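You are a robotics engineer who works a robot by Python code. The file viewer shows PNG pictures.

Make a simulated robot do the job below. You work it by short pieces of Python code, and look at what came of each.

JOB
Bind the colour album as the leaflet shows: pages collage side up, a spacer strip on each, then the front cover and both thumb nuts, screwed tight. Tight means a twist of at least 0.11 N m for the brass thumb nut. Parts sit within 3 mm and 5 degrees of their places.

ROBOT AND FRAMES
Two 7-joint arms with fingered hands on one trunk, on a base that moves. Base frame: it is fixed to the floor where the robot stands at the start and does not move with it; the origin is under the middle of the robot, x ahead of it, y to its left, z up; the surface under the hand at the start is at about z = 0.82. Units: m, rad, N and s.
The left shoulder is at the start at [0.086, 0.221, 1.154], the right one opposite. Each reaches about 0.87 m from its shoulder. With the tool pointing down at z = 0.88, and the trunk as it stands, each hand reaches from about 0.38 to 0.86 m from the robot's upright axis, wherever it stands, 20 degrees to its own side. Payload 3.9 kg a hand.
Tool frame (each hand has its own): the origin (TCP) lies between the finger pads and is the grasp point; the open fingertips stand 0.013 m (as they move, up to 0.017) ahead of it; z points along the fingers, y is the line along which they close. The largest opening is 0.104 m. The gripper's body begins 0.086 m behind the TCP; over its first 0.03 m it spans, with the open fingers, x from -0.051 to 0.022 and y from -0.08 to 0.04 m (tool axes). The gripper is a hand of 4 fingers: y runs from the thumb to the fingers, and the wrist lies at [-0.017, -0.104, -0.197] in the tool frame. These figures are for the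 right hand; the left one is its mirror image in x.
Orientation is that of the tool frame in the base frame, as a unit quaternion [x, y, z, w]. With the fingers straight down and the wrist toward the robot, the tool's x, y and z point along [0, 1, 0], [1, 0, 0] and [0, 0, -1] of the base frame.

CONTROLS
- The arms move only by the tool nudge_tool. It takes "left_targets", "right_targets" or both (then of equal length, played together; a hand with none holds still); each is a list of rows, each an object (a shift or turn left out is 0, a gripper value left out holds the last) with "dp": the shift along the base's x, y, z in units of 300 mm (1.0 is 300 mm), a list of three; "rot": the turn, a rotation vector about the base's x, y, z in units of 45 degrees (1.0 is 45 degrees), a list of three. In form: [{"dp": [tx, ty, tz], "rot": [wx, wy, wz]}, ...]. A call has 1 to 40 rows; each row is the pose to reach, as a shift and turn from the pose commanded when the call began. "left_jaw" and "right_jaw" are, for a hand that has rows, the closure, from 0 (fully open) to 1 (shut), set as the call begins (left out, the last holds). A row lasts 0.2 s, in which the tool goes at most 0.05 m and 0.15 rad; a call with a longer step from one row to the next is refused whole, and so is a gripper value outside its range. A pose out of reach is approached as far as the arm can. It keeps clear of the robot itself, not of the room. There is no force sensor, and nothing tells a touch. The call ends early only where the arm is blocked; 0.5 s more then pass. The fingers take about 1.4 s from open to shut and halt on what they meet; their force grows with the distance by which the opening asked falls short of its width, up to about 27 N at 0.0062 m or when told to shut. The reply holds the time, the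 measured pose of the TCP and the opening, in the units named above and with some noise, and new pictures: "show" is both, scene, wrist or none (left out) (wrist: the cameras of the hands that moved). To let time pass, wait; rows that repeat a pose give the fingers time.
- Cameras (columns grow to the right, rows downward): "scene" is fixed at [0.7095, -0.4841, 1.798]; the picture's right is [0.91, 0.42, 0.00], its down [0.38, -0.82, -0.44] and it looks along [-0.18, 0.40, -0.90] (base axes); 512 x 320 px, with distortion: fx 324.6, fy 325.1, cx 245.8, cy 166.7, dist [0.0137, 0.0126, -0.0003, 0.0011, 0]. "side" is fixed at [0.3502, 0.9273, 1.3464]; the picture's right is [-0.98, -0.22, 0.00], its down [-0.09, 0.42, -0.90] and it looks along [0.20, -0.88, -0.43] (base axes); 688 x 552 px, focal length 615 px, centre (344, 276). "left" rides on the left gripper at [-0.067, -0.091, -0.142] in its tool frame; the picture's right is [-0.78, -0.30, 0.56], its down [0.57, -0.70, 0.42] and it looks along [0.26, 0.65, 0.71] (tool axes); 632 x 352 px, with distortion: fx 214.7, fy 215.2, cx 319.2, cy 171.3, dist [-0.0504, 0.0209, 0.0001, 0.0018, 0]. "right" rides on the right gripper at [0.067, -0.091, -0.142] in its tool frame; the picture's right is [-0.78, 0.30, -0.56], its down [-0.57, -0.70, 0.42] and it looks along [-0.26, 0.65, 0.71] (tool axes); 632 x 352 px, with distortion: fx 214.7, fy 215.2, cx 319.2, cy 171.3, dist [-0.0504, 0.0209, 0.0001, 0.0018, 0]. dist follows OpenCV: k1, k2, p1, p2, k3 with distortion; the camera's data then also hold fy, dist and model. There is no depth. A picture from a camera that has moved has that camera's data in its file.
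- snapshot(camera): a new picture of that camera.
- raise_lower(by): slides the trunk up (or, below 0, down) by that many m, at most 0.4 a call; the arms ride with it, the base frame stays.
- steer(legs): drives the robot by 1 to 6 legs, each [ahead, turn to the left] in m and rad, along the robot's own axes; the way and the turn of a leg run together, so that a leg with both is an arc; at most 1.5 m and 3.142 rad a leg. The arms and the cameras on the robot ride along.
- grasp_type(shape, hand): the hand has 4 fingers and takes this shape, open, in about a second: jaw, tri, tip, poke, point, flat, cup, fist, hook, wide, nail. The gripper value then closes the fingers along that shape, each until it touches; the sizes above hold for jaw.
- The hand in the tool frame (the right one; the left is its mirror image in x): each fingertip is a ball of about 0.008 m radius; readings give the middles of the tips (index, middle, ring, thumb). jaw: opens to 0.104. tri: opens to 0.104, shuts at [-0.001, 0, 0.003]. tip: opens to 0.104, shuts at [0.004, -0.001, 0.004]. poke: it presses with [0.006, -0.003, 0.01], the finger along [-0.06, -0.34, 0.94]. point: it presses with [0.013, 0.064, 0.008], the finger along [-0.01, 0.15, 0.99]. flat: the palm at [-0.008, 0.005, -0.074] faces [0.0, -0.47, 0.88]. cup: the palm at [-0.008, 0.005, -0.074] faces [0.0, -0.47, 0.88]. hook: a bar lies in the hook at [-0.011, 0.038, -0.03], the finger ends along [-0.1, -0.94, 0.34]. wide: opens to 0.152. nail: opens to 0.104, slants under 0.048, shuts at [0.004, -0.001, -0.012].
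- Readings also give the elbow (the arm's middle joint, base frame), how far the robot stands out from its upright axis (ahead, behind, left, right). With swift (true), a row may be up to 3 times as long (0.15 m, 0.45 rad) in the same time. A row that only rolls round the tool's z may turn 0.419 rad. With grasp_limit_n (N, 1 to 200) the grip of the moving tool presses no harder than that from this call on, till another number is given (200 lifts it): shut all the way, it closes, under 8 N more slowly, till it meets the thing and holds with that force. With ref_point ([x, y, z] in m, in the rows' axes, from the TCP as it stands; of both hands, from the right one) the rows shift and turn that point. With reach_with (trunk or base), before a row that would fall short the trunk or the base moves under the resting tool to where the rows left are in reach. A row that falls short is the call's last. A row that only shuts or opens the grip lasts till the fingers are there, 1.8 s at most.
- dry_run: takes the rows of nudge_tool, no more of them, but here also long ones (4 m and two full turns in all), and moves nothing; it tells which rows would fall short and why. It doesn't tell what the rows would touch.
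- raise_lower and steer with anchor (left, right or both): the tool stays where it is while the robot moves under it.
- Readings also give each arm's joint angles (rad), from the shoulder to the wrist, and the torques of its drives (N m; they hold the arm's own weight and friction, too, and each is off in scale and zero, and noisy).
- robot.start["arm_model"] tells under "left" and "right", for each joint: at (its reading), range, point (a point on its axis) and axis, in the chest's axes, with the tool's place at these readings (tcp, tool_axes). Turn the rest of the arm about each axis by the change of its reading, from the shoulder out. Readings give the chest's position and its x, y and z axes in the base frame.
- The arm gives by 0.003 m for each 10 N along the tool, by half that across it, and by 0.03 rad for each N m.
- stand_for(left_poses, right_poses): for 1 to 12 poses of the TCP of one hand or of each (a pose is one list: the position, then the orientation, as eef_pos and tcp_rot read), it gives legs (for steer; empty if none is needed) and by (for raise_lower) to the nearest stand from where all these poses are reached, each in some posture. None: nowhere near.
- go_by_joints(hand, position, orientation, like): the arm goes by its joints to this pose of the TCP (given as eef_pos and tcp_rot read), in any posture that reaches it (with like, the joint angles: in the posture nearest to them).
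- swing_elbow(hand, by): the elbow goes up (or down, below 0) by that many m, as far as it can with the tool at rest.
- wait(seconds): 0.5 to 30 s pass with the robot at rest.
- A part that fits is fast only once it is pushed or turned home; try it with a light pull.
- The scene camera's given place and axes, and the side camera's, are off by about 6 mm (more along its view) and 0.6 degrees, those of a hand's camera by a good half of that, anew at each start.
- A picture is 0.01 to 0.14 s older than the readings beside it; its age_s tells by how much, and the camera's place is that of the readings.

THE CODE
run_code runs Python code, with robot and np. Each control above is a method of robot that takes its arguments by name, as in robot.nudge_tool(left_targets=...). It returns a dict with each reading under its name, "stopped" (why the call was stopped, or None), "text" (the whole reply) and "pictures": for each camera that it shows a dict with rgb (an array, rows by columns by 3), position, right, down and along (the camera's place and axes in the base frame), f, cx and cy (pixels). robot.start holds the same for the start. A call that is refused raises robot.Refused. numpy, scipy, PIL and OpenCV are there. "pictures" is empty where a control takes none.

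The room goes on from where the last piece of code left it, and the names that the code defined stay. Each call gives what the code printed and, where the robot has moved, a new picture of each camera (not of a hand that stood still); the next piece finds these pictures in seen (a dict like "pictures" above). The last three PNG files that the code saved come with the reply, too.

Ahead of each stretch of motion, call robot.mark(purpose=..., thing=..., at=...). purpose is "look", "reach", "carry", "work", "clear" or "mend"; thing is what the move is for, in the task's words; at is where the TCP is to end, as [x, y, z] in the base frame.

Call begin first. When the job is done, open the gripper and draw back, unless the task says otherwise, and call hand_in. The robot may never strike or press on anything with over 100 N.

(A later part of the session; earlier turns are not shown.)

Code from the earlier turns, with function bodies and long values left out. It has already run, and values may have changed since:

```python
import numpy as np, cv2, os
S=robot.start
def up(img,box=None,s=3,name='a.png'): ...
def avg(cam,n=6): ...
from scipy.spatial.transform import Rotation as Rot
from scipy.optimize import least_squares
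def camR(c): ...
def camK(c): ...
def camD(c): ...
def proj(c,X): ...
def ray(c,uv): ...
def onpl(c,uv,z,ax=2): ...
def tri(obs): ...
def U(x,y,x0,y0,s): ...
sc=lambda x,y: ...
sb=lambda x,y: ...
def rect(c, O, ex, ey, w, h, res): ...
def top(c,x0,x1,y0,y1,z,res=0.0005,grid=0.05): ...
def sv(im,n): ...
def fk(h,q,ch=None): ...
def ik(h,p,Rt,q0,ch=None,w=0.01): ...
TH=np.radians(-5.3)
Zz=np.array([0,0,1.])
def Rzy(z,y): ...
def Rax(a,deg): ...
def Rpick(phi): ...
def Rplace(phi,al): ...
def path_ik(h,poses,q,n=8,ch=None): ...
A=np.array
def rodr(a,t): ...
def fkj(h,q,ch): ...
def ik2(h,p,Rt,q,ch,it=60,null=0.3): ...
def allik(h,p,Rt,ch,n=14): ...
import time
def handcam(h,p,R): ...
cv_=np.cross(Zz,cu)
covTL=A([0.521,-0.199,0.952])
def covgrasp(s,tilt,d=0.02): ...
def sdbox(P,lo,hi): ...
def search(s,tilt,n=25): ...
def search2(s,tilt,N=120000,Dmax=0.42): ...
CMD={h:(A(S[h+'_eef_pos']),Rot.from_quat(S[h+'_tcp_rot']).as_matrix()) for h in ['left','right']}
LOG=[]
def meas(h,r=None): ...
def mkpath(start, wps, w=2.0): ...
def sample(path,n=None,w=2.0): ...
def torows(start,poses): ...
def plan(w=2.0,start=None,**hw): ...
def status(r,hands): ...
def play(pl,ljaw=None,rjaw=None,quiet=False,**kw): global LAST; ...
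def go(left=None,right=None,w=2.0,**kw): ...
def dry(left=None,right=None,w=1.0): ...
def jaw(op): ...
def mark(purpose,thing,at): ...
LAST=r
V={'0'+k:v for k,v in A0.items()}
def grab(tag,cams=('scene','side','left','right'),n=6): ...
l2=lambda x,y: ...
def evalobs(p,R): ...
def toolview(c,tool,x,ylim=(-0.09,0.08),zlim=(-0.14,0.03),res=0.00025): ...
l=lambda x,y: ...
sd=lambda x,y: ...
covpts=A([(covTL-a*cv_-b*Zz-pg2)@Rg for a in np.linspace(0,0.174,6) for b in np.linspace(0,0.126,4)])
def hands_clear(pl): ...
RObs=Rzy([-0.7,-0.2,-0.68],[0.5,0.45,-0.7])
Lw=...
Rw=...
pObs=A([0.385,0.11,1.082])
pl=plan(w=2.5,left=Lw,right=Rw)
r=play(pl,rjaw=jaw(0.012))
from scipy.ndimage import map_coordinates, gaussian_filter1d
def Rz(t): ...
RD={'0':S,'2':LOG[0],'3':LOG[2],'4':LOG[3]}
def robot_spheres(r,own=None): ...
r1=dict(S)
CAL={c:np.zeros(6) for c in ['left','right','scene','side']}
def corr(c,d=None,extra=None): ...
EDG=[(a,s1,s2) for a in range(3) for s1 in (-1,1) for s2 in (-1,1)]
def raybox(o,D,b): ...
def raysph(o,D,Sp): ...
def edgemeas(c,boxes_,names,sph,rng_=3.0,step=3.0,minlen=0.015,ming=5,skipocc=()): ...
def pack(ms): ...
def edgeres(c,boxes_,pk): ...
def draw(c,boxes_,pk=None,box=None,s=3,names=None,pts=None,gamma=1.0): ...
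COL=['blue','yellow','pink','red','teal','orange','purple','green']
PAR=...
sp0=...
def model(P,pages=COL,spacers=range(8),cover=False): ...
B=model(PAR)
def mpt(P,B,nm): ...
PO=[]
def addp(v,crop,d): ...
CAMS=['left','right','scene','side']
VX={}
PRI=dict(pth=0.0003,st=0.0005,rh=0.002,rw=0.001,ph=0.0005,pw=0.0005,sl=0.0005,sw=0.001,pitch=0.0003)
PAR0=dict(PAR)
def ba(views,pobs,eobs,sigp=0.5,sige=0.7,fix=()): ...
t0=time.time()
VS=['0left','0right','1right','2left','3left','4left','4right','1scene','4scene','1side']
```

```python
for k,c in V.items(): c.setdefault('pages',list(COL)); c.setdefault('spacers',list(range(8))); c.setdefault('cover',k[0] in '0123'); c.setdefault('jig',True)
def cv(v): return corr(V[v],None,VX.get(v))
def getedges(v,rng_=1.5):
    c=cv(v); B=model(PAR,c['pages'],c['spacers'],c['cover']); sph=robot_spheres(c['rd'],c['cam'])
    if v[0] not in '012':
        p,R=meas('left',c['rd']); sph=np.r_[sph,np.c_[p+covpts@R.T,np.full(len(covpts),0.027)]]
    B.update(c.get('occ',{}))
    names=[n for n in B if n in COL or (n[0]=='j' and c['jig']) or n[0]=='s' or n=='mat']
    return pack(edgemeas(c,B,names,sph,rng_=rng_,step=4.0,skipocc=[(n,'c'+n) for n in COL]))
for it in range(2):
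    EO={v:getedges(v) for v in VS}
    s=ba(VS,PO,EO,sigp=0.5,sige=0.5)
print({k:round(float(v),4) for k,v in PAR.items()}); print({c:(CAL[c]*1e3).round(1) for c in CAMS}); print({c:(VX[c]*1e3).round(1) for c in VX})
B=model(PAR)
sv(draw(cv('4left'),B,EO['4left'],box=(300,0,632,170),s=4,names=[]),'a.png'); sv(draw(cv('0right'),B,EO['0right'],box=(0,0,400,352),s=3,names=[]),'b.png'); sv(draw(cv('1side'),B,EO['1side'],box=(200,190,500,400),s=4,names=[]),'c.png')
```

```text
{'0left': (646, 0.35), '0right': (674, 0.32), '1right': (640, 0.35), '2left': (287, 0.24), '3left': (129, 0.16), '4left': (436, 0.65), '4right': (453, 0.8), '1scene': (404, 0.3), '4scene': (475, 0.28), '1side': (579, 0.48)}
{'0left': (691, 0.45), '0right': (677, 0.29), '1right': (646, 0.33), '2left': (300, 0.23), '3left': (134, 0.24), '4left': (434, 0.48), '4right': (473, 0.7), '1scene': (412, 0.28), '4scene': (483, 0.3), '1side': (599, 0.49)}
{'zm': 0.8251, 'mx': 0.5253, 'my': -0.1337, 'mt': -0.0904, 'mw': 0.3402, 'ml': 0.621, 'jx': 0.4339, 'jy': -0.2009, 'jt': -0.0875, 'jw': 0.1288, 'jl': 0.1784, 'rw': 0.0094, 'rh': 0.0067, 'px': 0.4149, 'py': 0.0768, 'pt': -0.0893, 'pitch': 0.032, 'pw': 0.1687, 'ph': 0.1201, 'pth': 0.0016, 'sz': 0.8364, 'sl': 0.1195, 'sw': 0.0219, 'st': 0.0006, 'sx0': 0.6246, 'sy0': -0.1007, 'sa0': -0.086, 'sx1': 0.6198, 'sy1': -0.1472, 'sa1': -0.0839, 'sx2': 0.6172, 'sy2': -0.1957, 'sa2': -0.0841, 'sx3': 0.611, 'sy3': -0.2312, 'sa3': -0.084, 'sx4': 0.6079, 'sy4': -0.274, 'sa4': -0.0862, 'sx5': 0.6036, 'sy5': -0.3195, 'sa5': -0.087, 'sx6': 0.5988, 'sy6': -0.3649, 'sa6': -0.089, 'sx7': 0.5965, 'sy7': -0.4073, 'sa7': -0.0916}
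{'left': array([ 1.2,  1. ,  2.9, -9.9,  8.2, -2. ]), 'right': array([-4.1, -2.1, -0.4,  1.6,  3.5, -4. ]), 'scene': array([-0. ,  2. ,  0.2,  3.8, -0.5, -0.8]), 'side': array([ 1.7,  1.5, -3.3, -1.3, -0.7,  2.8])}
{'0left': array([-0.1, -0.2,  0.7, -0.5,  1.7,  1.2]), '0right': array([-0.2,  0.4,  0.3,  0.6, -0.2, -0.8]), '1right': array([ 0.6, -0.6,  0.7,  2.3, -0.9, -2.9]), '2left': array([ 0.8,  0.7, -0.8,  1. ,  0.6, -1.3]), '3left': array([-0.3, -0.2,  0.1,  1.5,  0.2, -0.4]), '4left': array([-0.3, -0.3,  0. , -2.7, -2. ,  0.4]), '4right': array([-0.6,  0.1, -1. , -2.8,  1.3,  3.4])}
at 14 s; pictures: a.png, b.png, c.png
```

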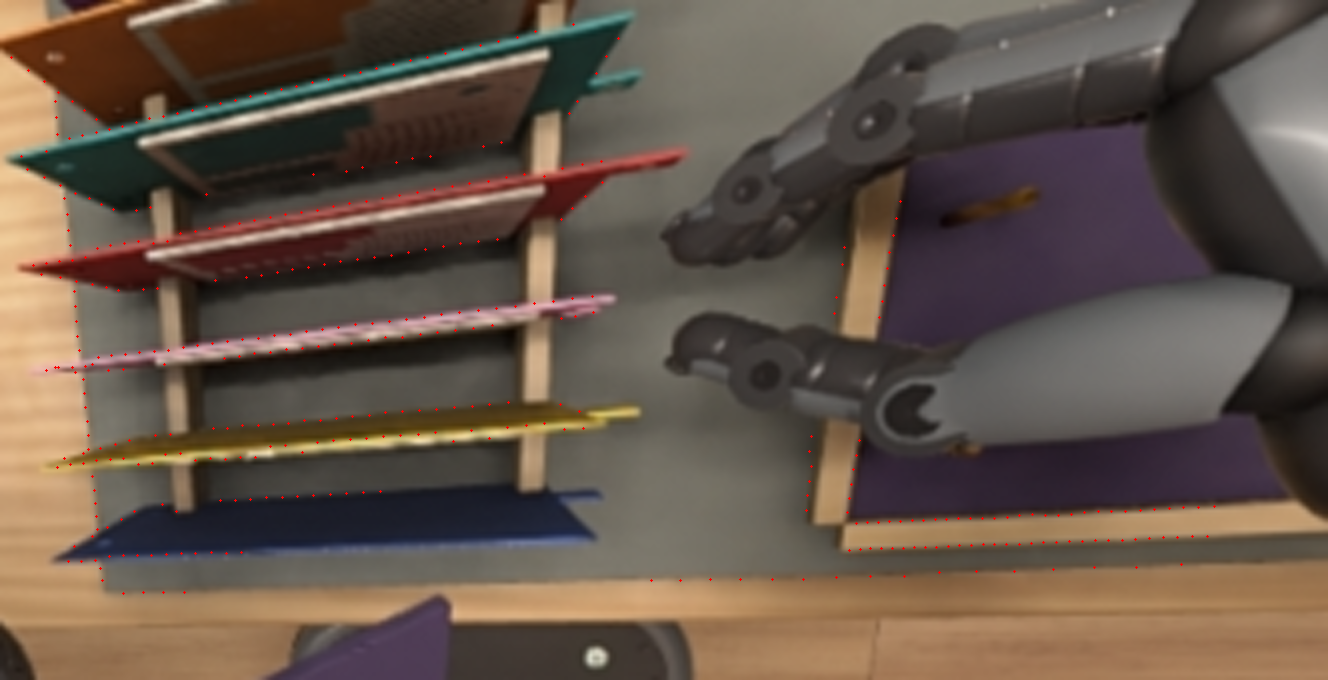

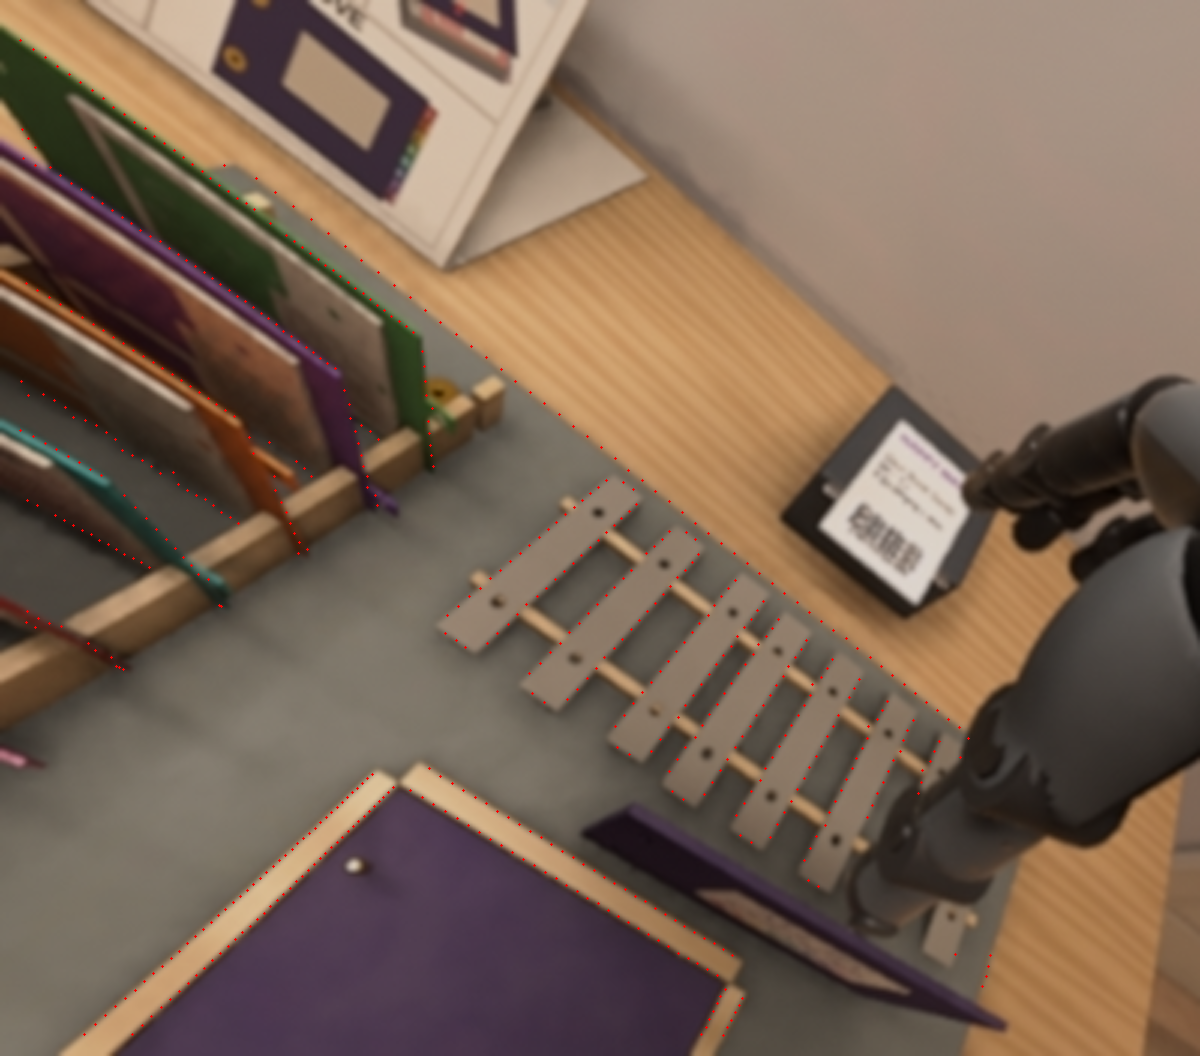

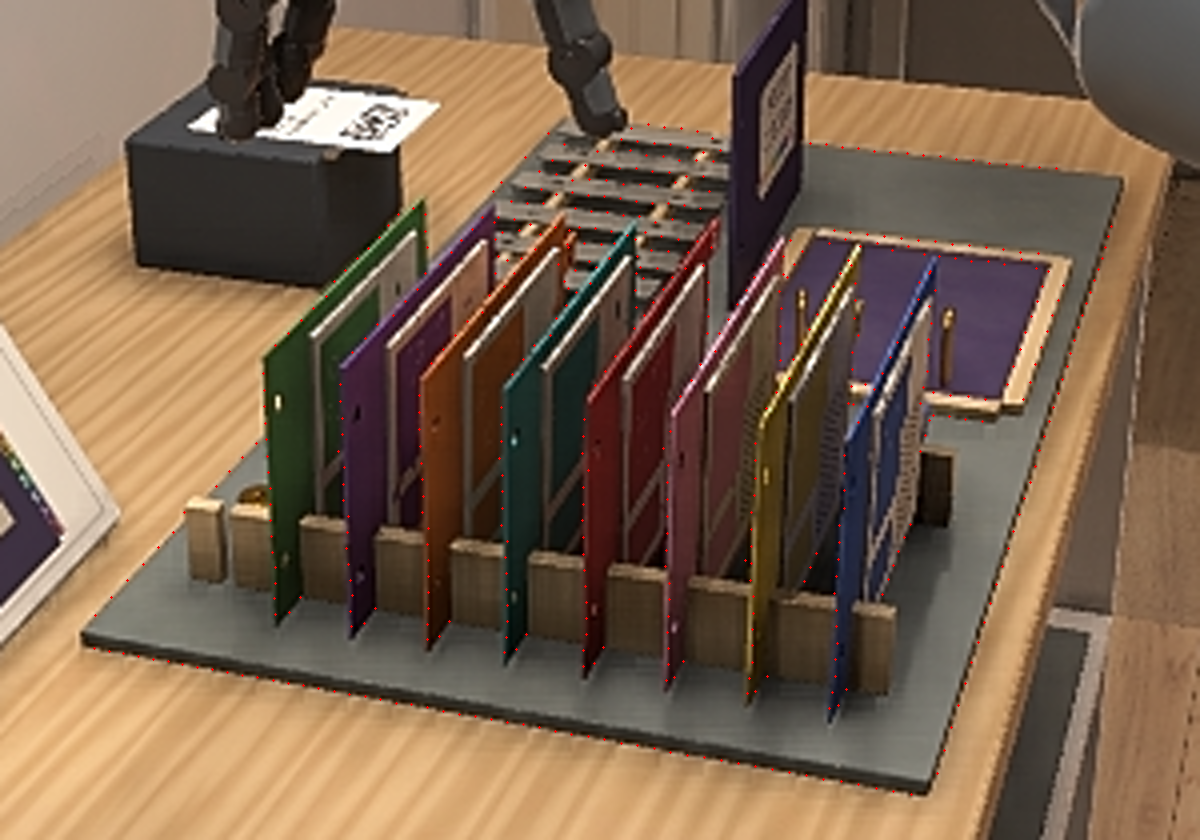

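```python
def filt(pk):
    out={}
    for k,(L,uv,N) in pk.items():
        ok=np.ones(len(L),bool)
        if k in COL or k=='mat' or k[0]=='s': ok=L[:,2]>-0.999
        if ok.any(): out[k]=(L[ok],uv[ok],N[ok])
    return out
PAR['st']=0.002
EO={v:filt(getedges(v)) for v in VS}
s=ba(VS,PO,EO,sigp=0.4,sige=1.5,fix=('st',))
print({k:round(float(v),4) for k,v in PAR.items()}); print({c:(CAL[c]*1e3).round(1) for c in CAMS}); print({c:(VX[c]*1e3).round(1) for c in VX})
def circ(c,X,r):
    d=X-c['position']; d/=np.linalg.norm(d); a=np.cross(d,[0.3,0.2,1]); a/=np.linalg.norm(a); b=np.cross(d,a); t=np.linspace(0,2*np.pi,25)
    return proj(c,X+r*(np.cos(t)[:,None]*a+np.sin(t)[:,None]*b))
def crop(c,X,half=30,s=8,polys=(),gamma=0.7,pts=None):
    u=proj(c,X)[0].round().astype(int); x0,y0=u-half
    im=cv2.copyMakeBorder(c['rgb'],200,200,200,200,cv2.BORDER_CONSTANT)[y0+200:y0+200+2*half,x0+200:x0+200+2*half]
    im=cv2.resize(im,None,fx=s,fy=s,interpolation=cv2.INTER_CUBIC); im=(255*(im/255.)**gamma).astype(np.uint8)
    for p in polys: cv2.polylines(im,[((((p-[x0,y0])+0.5)*s-0.5)*16).astype(np.int32)],False,(0,255,255),1,cv2.LINE_AA,4)
    if pts is not None:
        for q in (proj(c,pts)-[x0,y0]+0.5)*s-0.5: cv2.drawMarker(im,tuple(int(z) for z in q.round()),(0,255,0),cv2.MARKER_CROSS,9,1)
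    cv2.putText(im,'%d,%d x%d'%(x0,y0,s),(3,12),0,0.45,(255,255,255),1)
    return im
def tips(h,r): p,R=meas(h,r); return p+A(r[h+'_fingertips'])@R.T
def tipcrop(v,h,half=30,s=8):
    c=cv(v); T=tips(h,c['rd']); return crop(c,T.mean(0)*0.67+T[3]*0.33,half,s,[circ(c,t,0.008) for t in T])
sv(np.vstack([np.hstack([tipcrop('4left','right'),tipcrop('4right','right'),tipcrop('4side','right')]),np.hstack([tipcrop('2left','left',60,4),tipcrop('1side','left',60,4),tipcrop('4scene','right')])]),'a.png')
```

```text
{'0left': (501, 0.22), '0right': (503, 0.12), '1right': (475, 0.16), '2left': (252, 0.11), '3left': (135, 0.08), '4left': (350, 0.18), '4right': (440, 0.28), '1scene': (262, 0.12), '4scene': (325, 0.13), '1side': (447, 0.23)}
{'zm': 0.8252, 'mx': 0.5275, 'my': -0.1342, 'mt': -0.0903, 'mw': 0.3389, 'ml': 0.6204, 'jx': 0.4359, 'jy': -0.2016, 'jt': -0.0887, 'jw': 0.128, 'jl': 0.1784, 'rw': 0.0097, 'rh': 0.005, 'px': 0.4165, 'py': 0.0764, 'pt': -0.0901, 'pitch': 0.032, 'pw': 0.1692, 'ph': 0.1194, 'pth': 0.0014, 'sz': 0.836, 'sl': 0.1199, 'sw': 0.022, 'st': 0.002, 'sx0': 0.6269, 'sy0': -0.1014, 'sa0': -0.0867, 'sx1': 0.6219, 'sy1': -0.1479, 'sa1': -0.0874, 'sx2': 0.6193, 'sy2': -0.1966, 'sa2': -0.0852, 'sx3': 0.6132, 'sy3': -0.2319, 'sa3': -0.0878, 'sx4': 0.6099, 'sy4': -0.2747, 'sa4': -0.088, 'sx5': 0.6054, 'sy5': -0.3203, 'sa5': -0.0889, 'sx6': 0.601, 'sy6': -0.3658, 'sa6': -0.0937, 'sx7': 0.5988, 'sy7': -0.4082, 'sa7': -0.0912}
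{'left': array([ 1.9,  1.3,  3.7, -4.2,  6.1, -2.9]), 'right': array([-3.3, -1.5,  0.5,  4.1,  4.8, -2.7]), 'scene': array([-0.1, -1.8, -1. , -1.5,  1.2, -2.9]), 'side': array([-1. ,  4.7, -2.9,  1.1,  0.1,  2.9])}
{'0left': array([-0. , -0.2,  0.4, -0.2,  0.7,  1.6]), '0right': array([-0.1,  0.2,  0.1,  0.3, -0.3, -0.1]), '1right': array([ 0.3, -0.2,  0.2,  1.5, -0.1, -1.3]), '2left': array([ 0.6,  0.4, -0.6, -0.7,  0.8, -0.8]), '3left': array([-0.2, -0.1,  0.3,  0.6, -0.2, -0.3]), '4left': array([-0.4, -0.1,  0. ,  0. , -0.9, -0.7]), '4right': array([-0.2, -0.1, -0.3, -1.6,  0.7,  1.2])}
at 14 s; pictures: a.png
```

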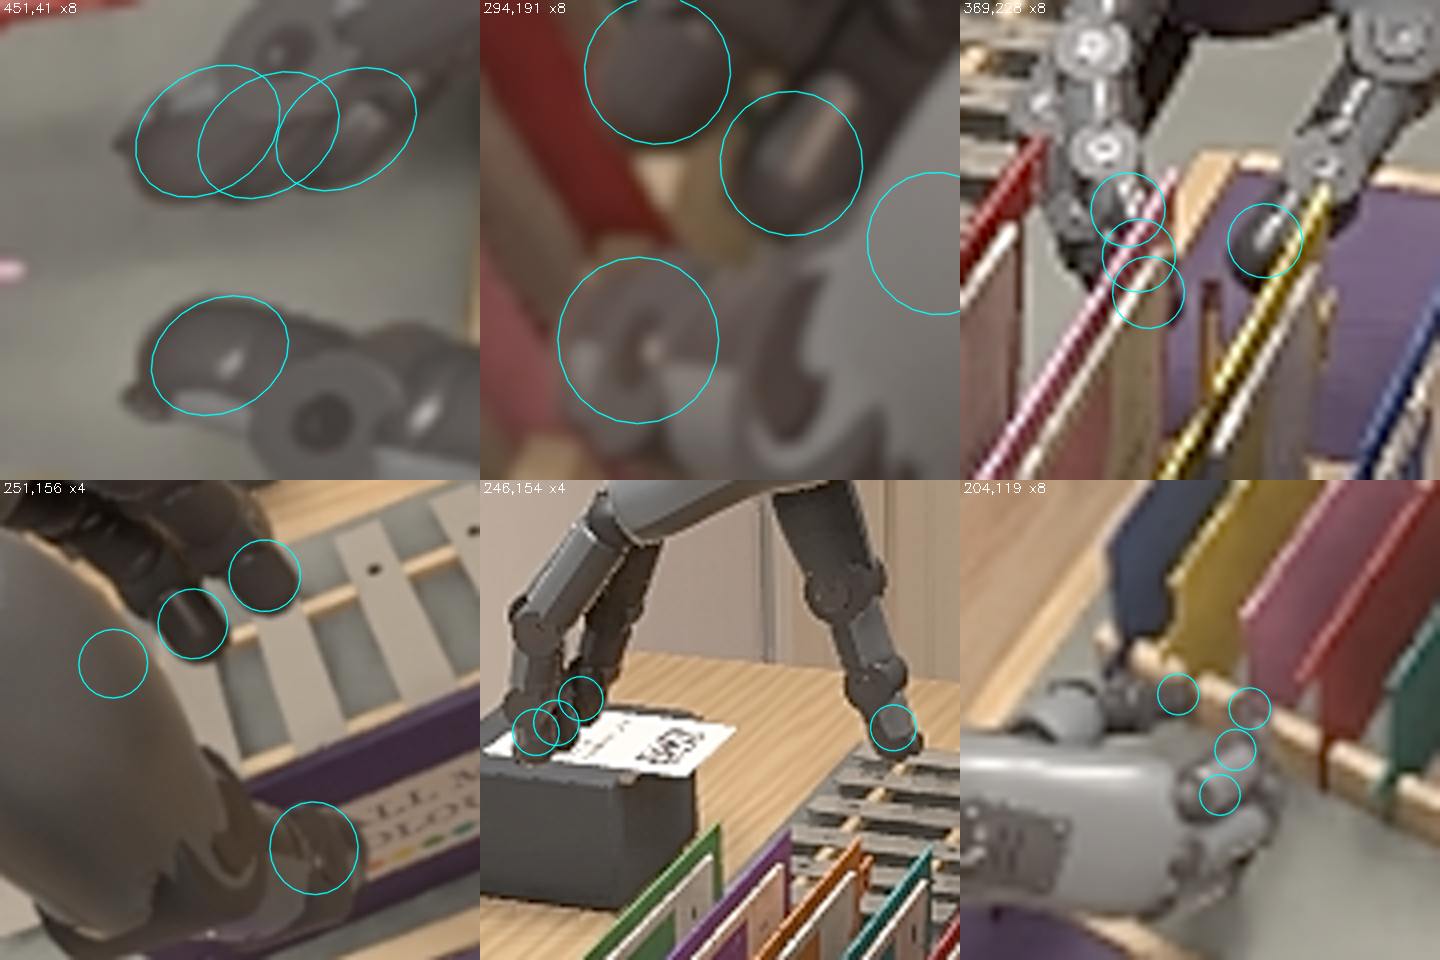

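```python
TH=-0.0897; Uu=Rz(TH)[:,0]; Vv=Rz(TH)[:,1]
jc=A([PAR['jx'],PAR['jy'],0]); 
PC=jc+0.0745*Vv; PTOP=0.874
def postpolys(c,P,ztop=None,r=0.0025,cone=0.007,z0=0.829):
    ztop=ztop or PTOP; P=A([P[0],P[1],0]); d=P-c['position']; d[2]=0; a=np.cross(d/np.linalg.norm(d),Zz)
    return [proj(c,A([P+a*r+Zz*z0,P+a*r+Zz*(ztop-cone),P+Zz*ztop,P-a*r+Zz*(ztop-cone),P-a*r+Zz*z0]))]
ims=[]
for v,sg,hf,s_ in [('4left',1,20,10),('2left',1,20,10),('3left',1,20,10),('0right',1,20,10),('4right',-1,20,10),('1side',1,20,10),('1side',-1,20,10),('1right',-1,20,10),('1right',1,20,10),('1scene',1,20,10),('1scene',-1,20,10),('4right',1,20,10)]:
    c=cv(v); P=PC+sg*0.035*Uu; ims.append(crop(c,P+Zz*(0.855 if v!='4right' else 0.87 if sg<0 else 0.835),hf,s_,postpolys(c,P),gamma=0.8))
sv(np.vstack([np.hstack(ims[i:i+4]) for i in (0,4,8)]),'a.png'); print(PC+0.035*Uu,PC-0.035*Uu)
```

```text
[ 0.4775 -0.1305  0.    ] [ 0.4077 -0.1242  0.    ]
at 14 s; pictures: a.png
```

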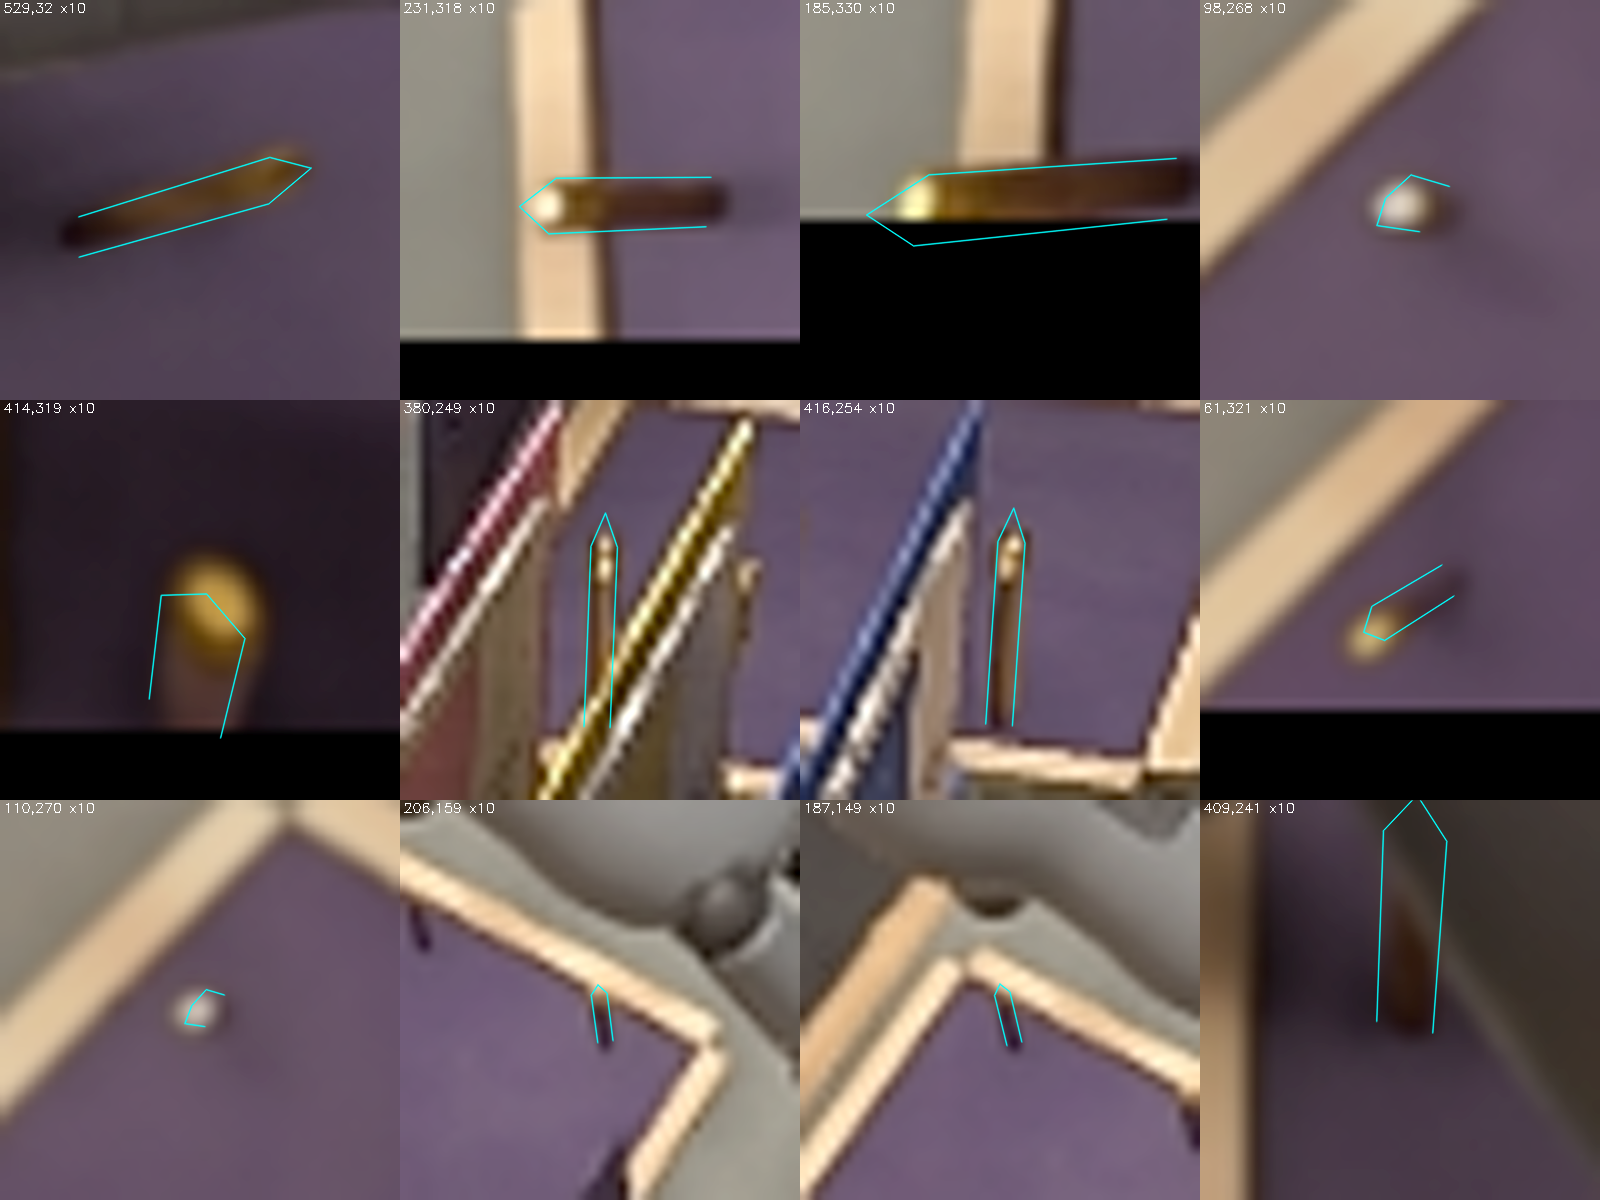

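```python
pf=tri([(cv('4left'),A([557.0,48.5])),(cv('2left'),A([245.1,338.0])),(cv('0right'),A([117.8,288.0])),(cv('1right'),A([129.2,290.6])),(cv('1side'),A([400.0,263.2]))])
pn=tri([(cv('4right'),A([435.0,339.5])),(cv('1right'),A([77.7,344.2])),(cv('1side'),A([436.7,268.1]))])
print(pf,pn,np.linalg.norm(pf[0]-pn[0]))
B=model(PAR)
def faceview(c,b,side=-1,res=0.00025,m=0.02):
    cen,R,h=b; O=cen+R@A([side*h[0],h[1]+m,h[2]+m])
    im=rect(c,O,-R[:,1],-R[:,2],2*h[1]+2*m,2*h[2]+2*m,res).copy(); im=(255*(im/255.)**0.7).astype(np.uint8)
    for a in np.arange(0,2*h[1]+0.015,0.01):
        for b_ in np.arange(0,2*h[2]+0.001,0.01): cv2.circle(im,(int((a+m)/res),int((b_+m)/res)),1,(0,255,255),-1)
    return im
sv(np.vstack([np.hstack([faceview(cv('4right'),B['pink']),faceview(cv('4right'),B['red'])]),np.hstack([faceview(cv('4left'),B['orange']),faceview(cv('0left'),B['green'])])]),'a.png')
p,R=meas('right'); 
c=cv('4left'); im=toolview(c,(p,R),0.007,ylim=(-0.06,0.06),zlim=(-0.08,0.06),res=0.0002); im2=toolview(c,(p,R),-0.011,ylim=(-0.06,0.06),zlim=(-0.08,0.06),res=0.0002)
sv(np.hstack([im,im2]),'b.png')
print('TCP rel pink',(p-mpt(PAR,B,'pink.TR'))@Rz(TH))
```

```text
(array([ 0.4775, -0.131 ,  0.8675]), [array([-0.6,  0.8]), array([ 0.9, -0.2]), array([-0.4, -0.4]), array([ 0.2, -0.3]), array([-0.1, -0.3])]) (array([ 0.4074, -0.1248,  0.8664]), [array([-0.2,  1.6]), array([ 1., -1.]), array([ 0.1, -0.2])]) 0.0703539692122034
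TCP rel pink [ 0.0007 -0.0333 -0.0249]
at 14 s; pictures: a.png, b.png
```

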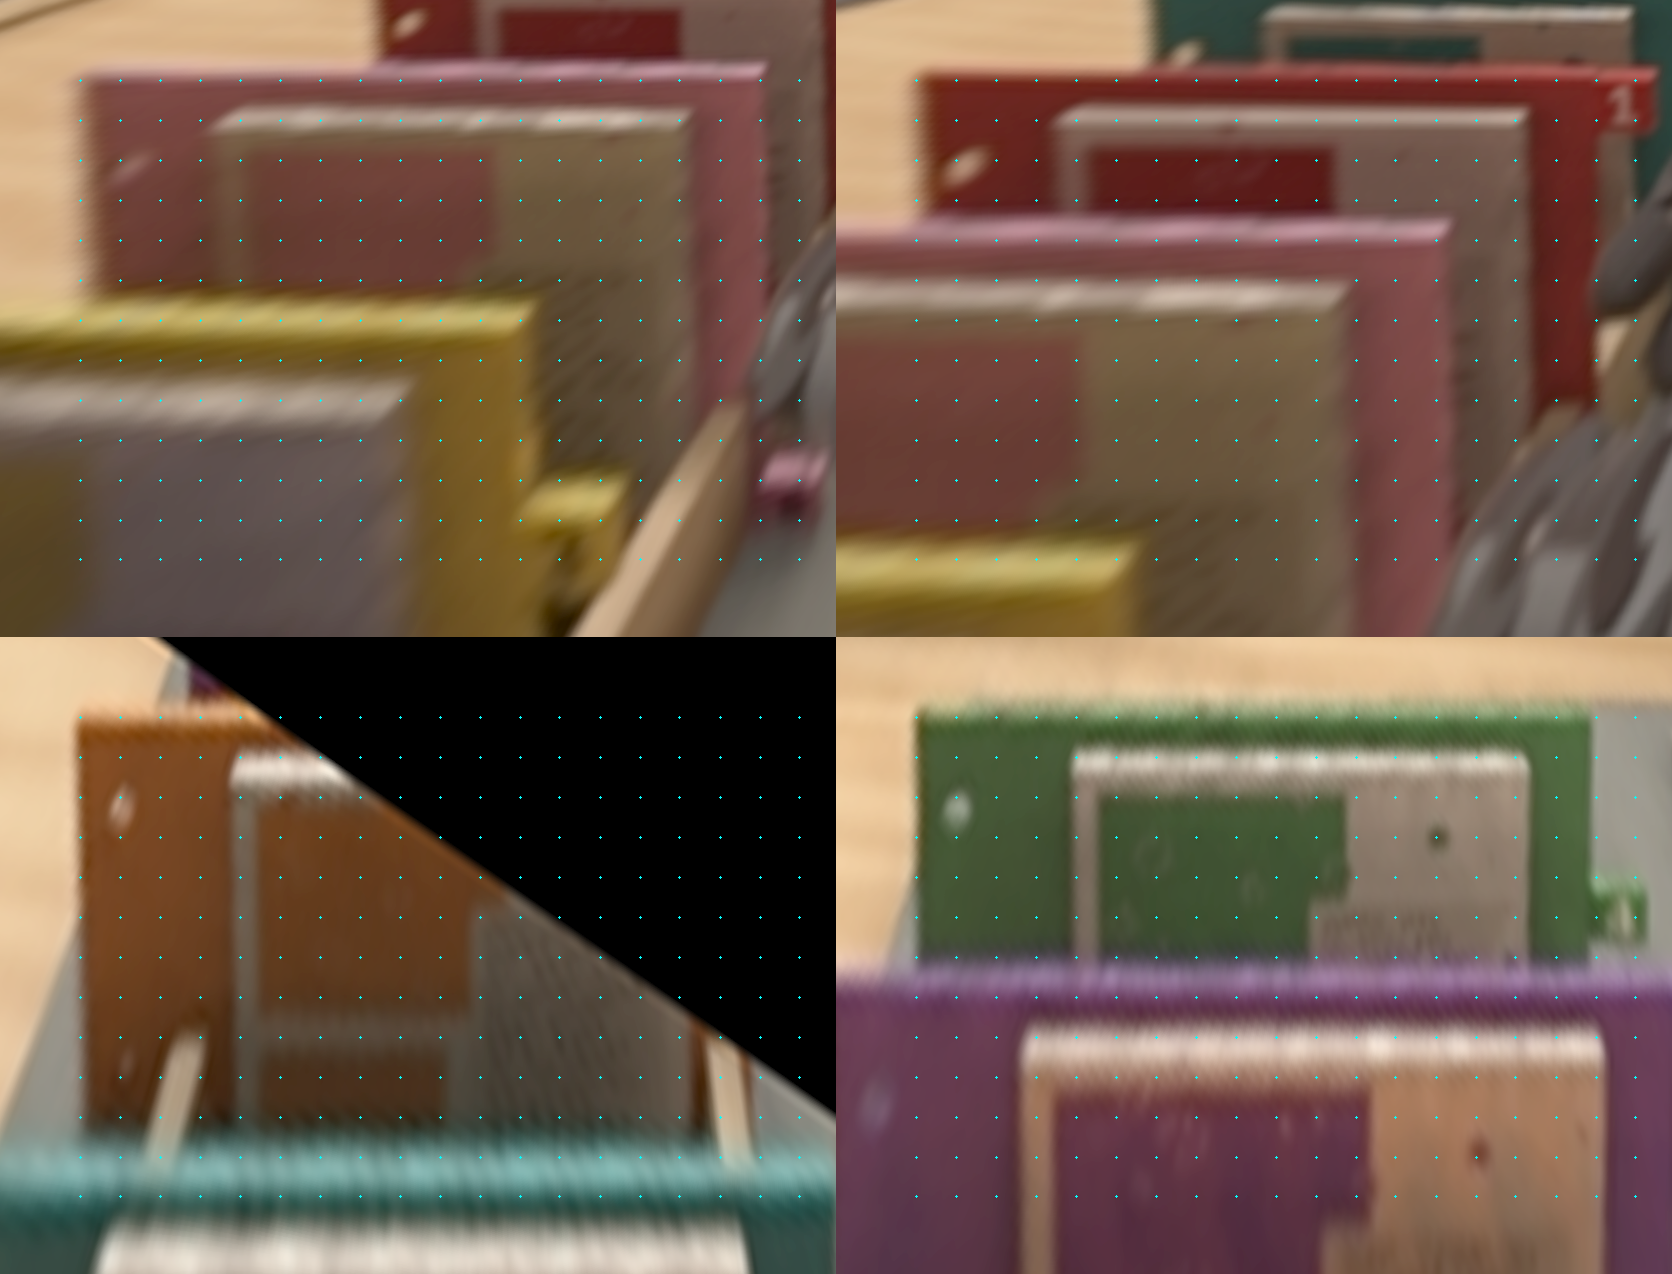

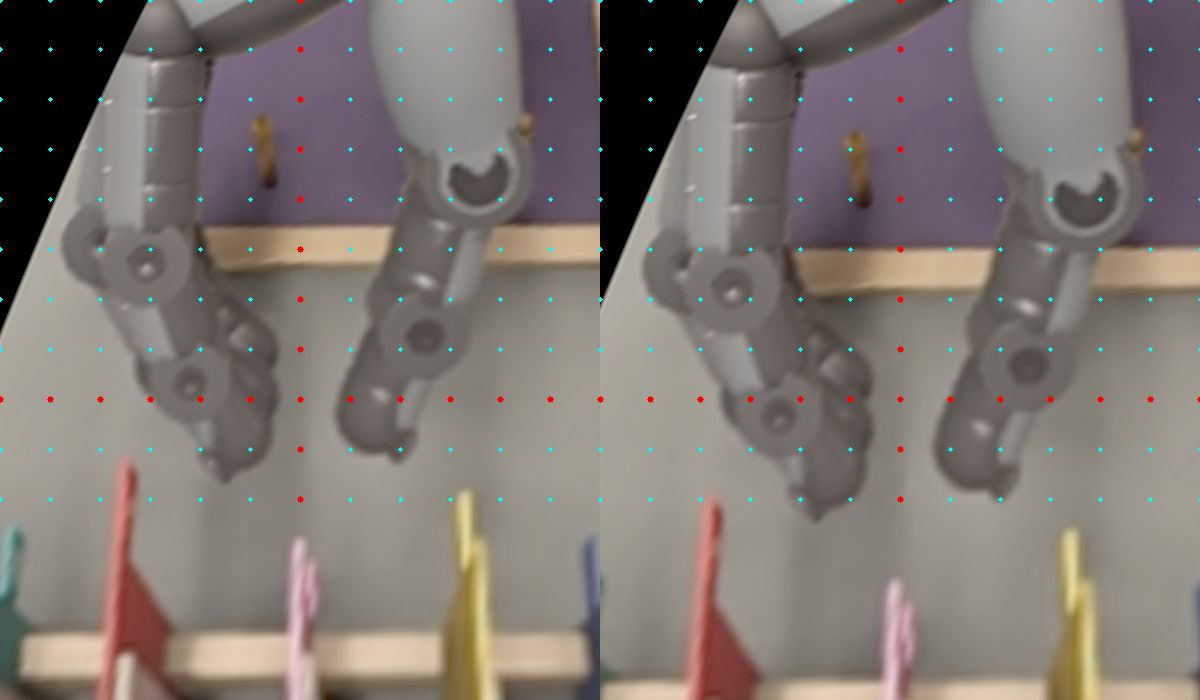

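```python
K=Rz(TH)
POST=A([[0.4775,-0.1311,0.8695],[0.4077,-0.1249,0.8695]]); PC=POST.mean(0); PTOP=0.8695
def grab(tag,cams=('scene','side','left','right'),n=6):
    for c in cams:
        q=avg(c,n); q['cam']=c; q['rd']=LAST
        if c in ('left','right'): q['tool']=meas(c)
        q['pages']=list(INRACK); q['spacers']=list(ONRAIL); q['cover']=False; q['jig']=True
        V[tag+c]=q
INRACK=list(COL); ONRAIL=list(range(8))
tgt=CMD['right'][0]+K@A([-0.0017,0.0413,-0.003])
mark('reach','pink page',tgt)
go(right=[(CMD['right'][0]+K@A([-0.0017,0.012,-0.003]),CMD['right'][1],0.008),(tgt,CMD['right'][1],0.012)],rjaw=jaw(0.0075),w=1.5)
print('TCP rel pink',(meas('right')[0]-mpt(PAR,B,'pink.TR'))@K, LAST['right_fingertips'])
grab('5',('left','right'))
up(V['5left']['rgb'],(400,0,560,140),8,'a.png'); up(V['5right']['rgb'],(200,100,420,320),5,'b.png')
```

```text
right t=15.6 p [ 0.4706 -0.0054  0.9152] err mm [-0.3  0.3  0.2] mrad [-2. -2.  1.] open 0.007 q [-0.13  0.5  -0.69  2.    0.27 -0.47  1.19] chz 1.3072 
TCP rel pink [-0.0028  0.008  -0.0293] [[0.0081, 0.0114, 0.0038], [-0.0109, 0.0116, 0.0037], [-0.0298, 0.0126, 0.001], [-0.0006, -0.0129, 0.003]]
at 16 s; pictures: scene, right, side, a.png, b.png
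```

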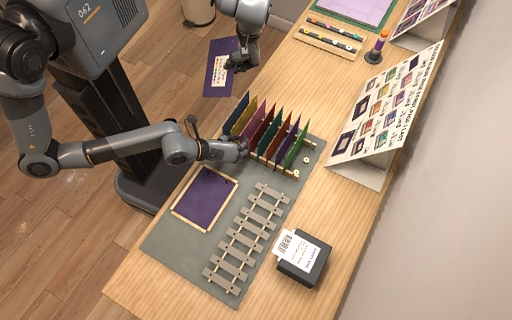

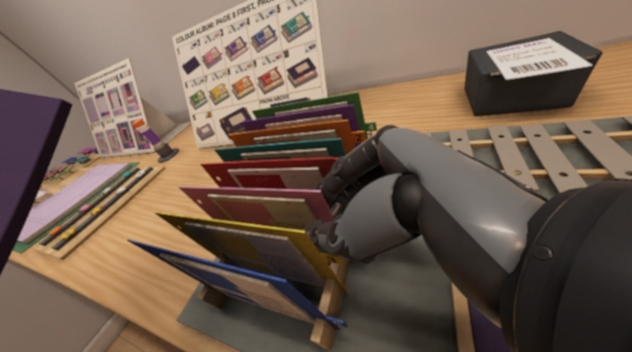

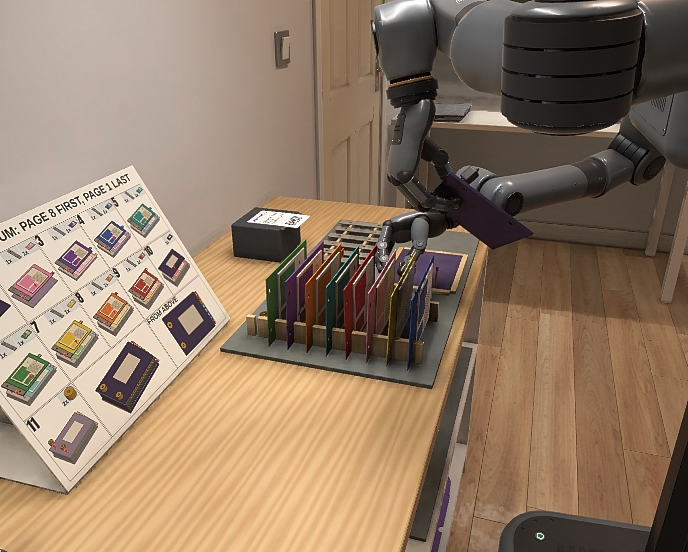

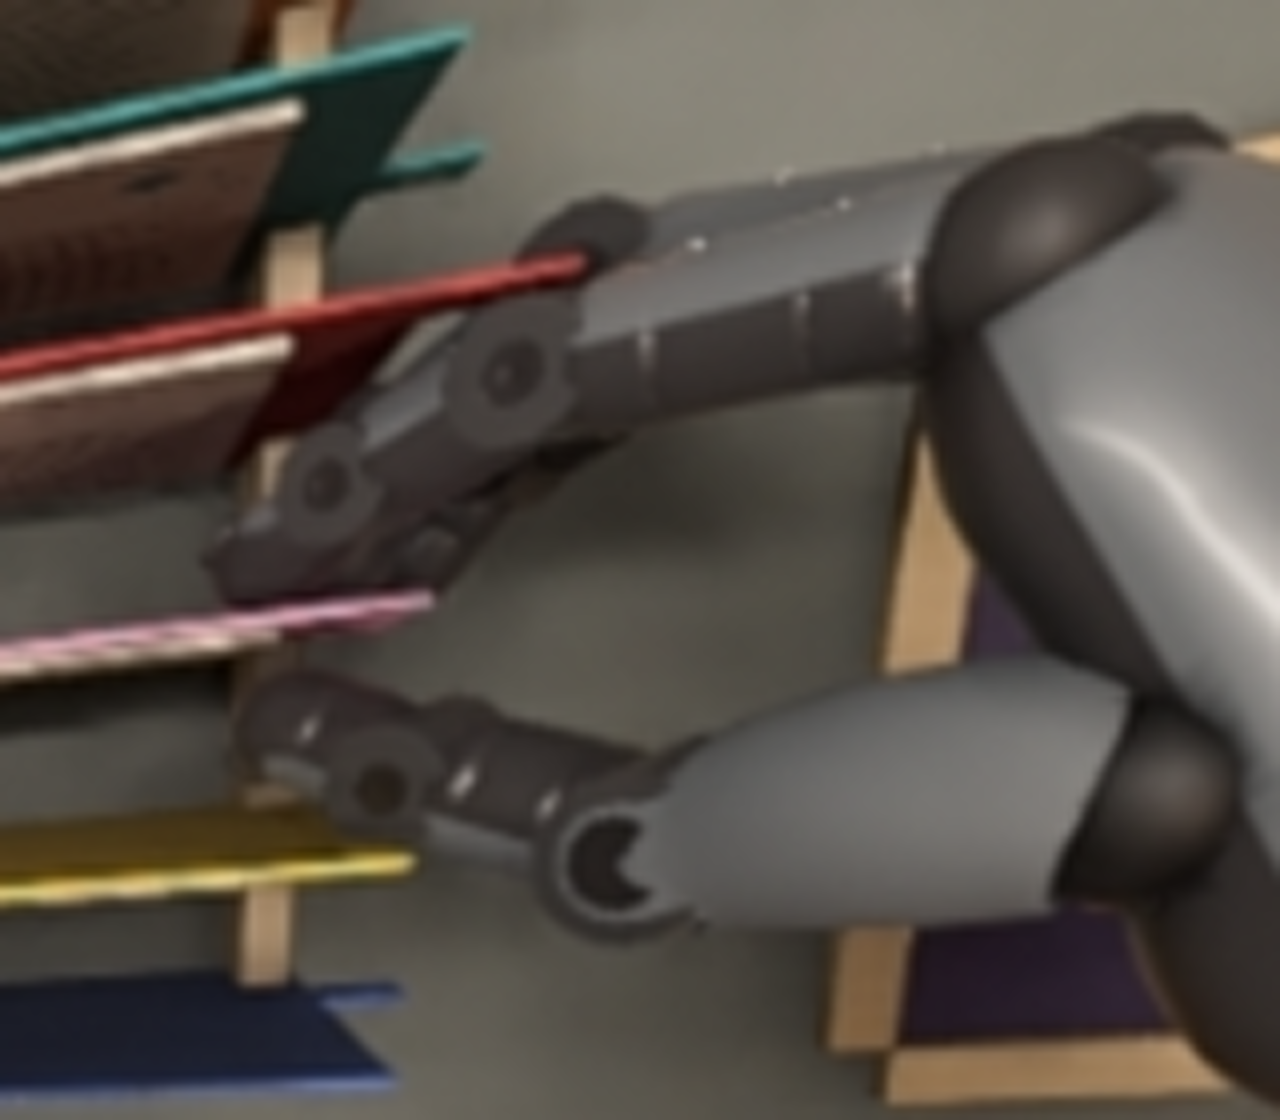

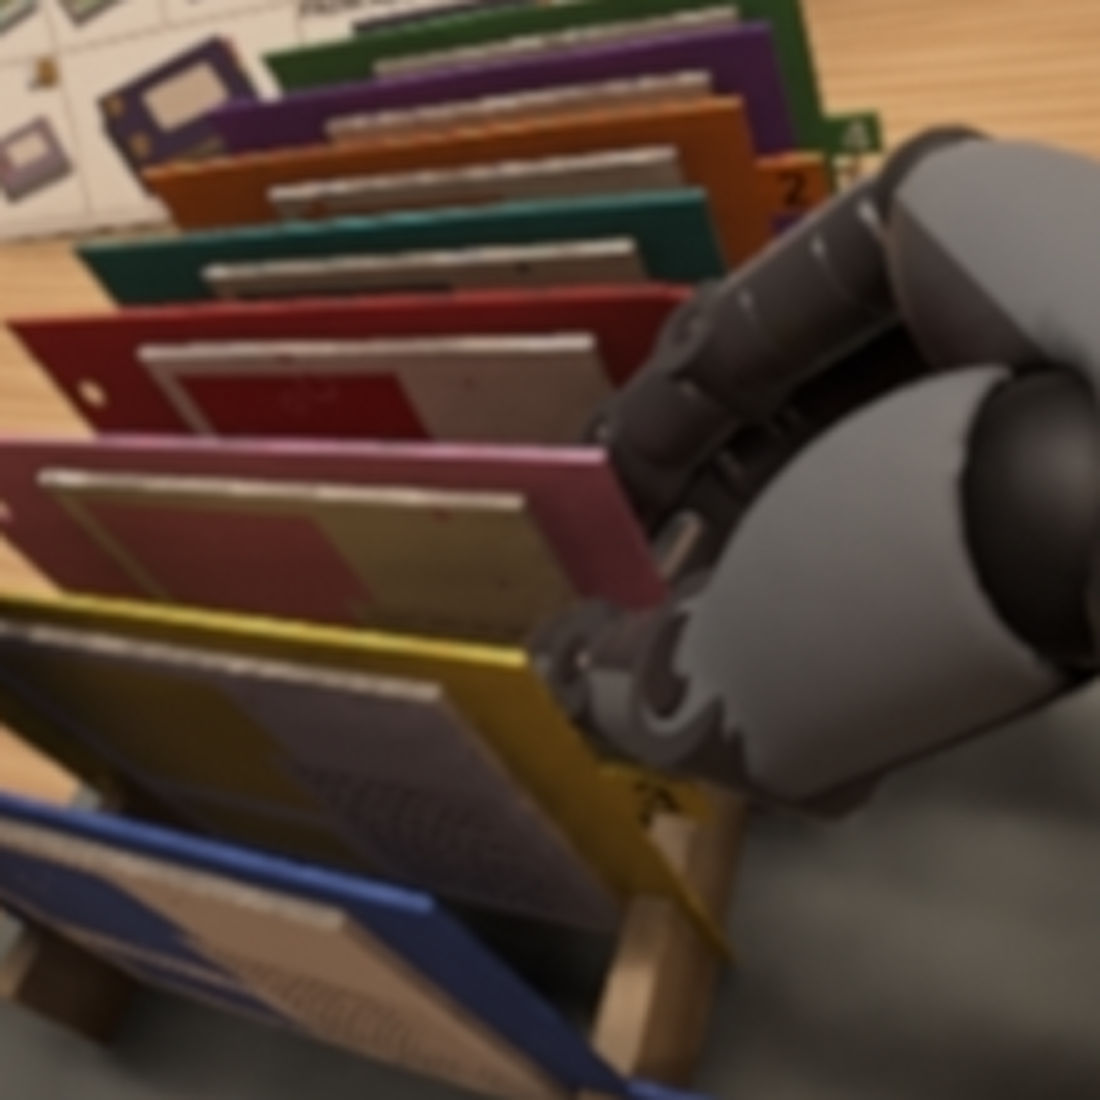

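```python
r=play({'right':[CMD['right']]*1},rjaw=1.0,grasp_limit_n=22)
print(r['right_fingertips'])
grab('6',('left','right'))
up(V['6left']['rgb'],(400,0,560,140),6,'a.png'); up(V['6right']['rgb'],(160,100,420,320),5,'b.png')
```

```text
right t=16.5 p [ 0.4708 -0.0052  0.915 ] err mm [-0.1  0.5  0. ] mrad [-4. -3.  1.] open 0.0 q [-0.13  0.5  -0.69  2.    0.27 -0.47  1.19] chz 1.3072 
[[0.007, 0.0071, 0.0038], [-0.0108, 0.0077, 0.0035], [-0.0305, 0.0046, 0.0011], [-0.0002, -0.0057, 0.0017]]
at 16 s; pictures: scene, right, side, a.png, b.png
```

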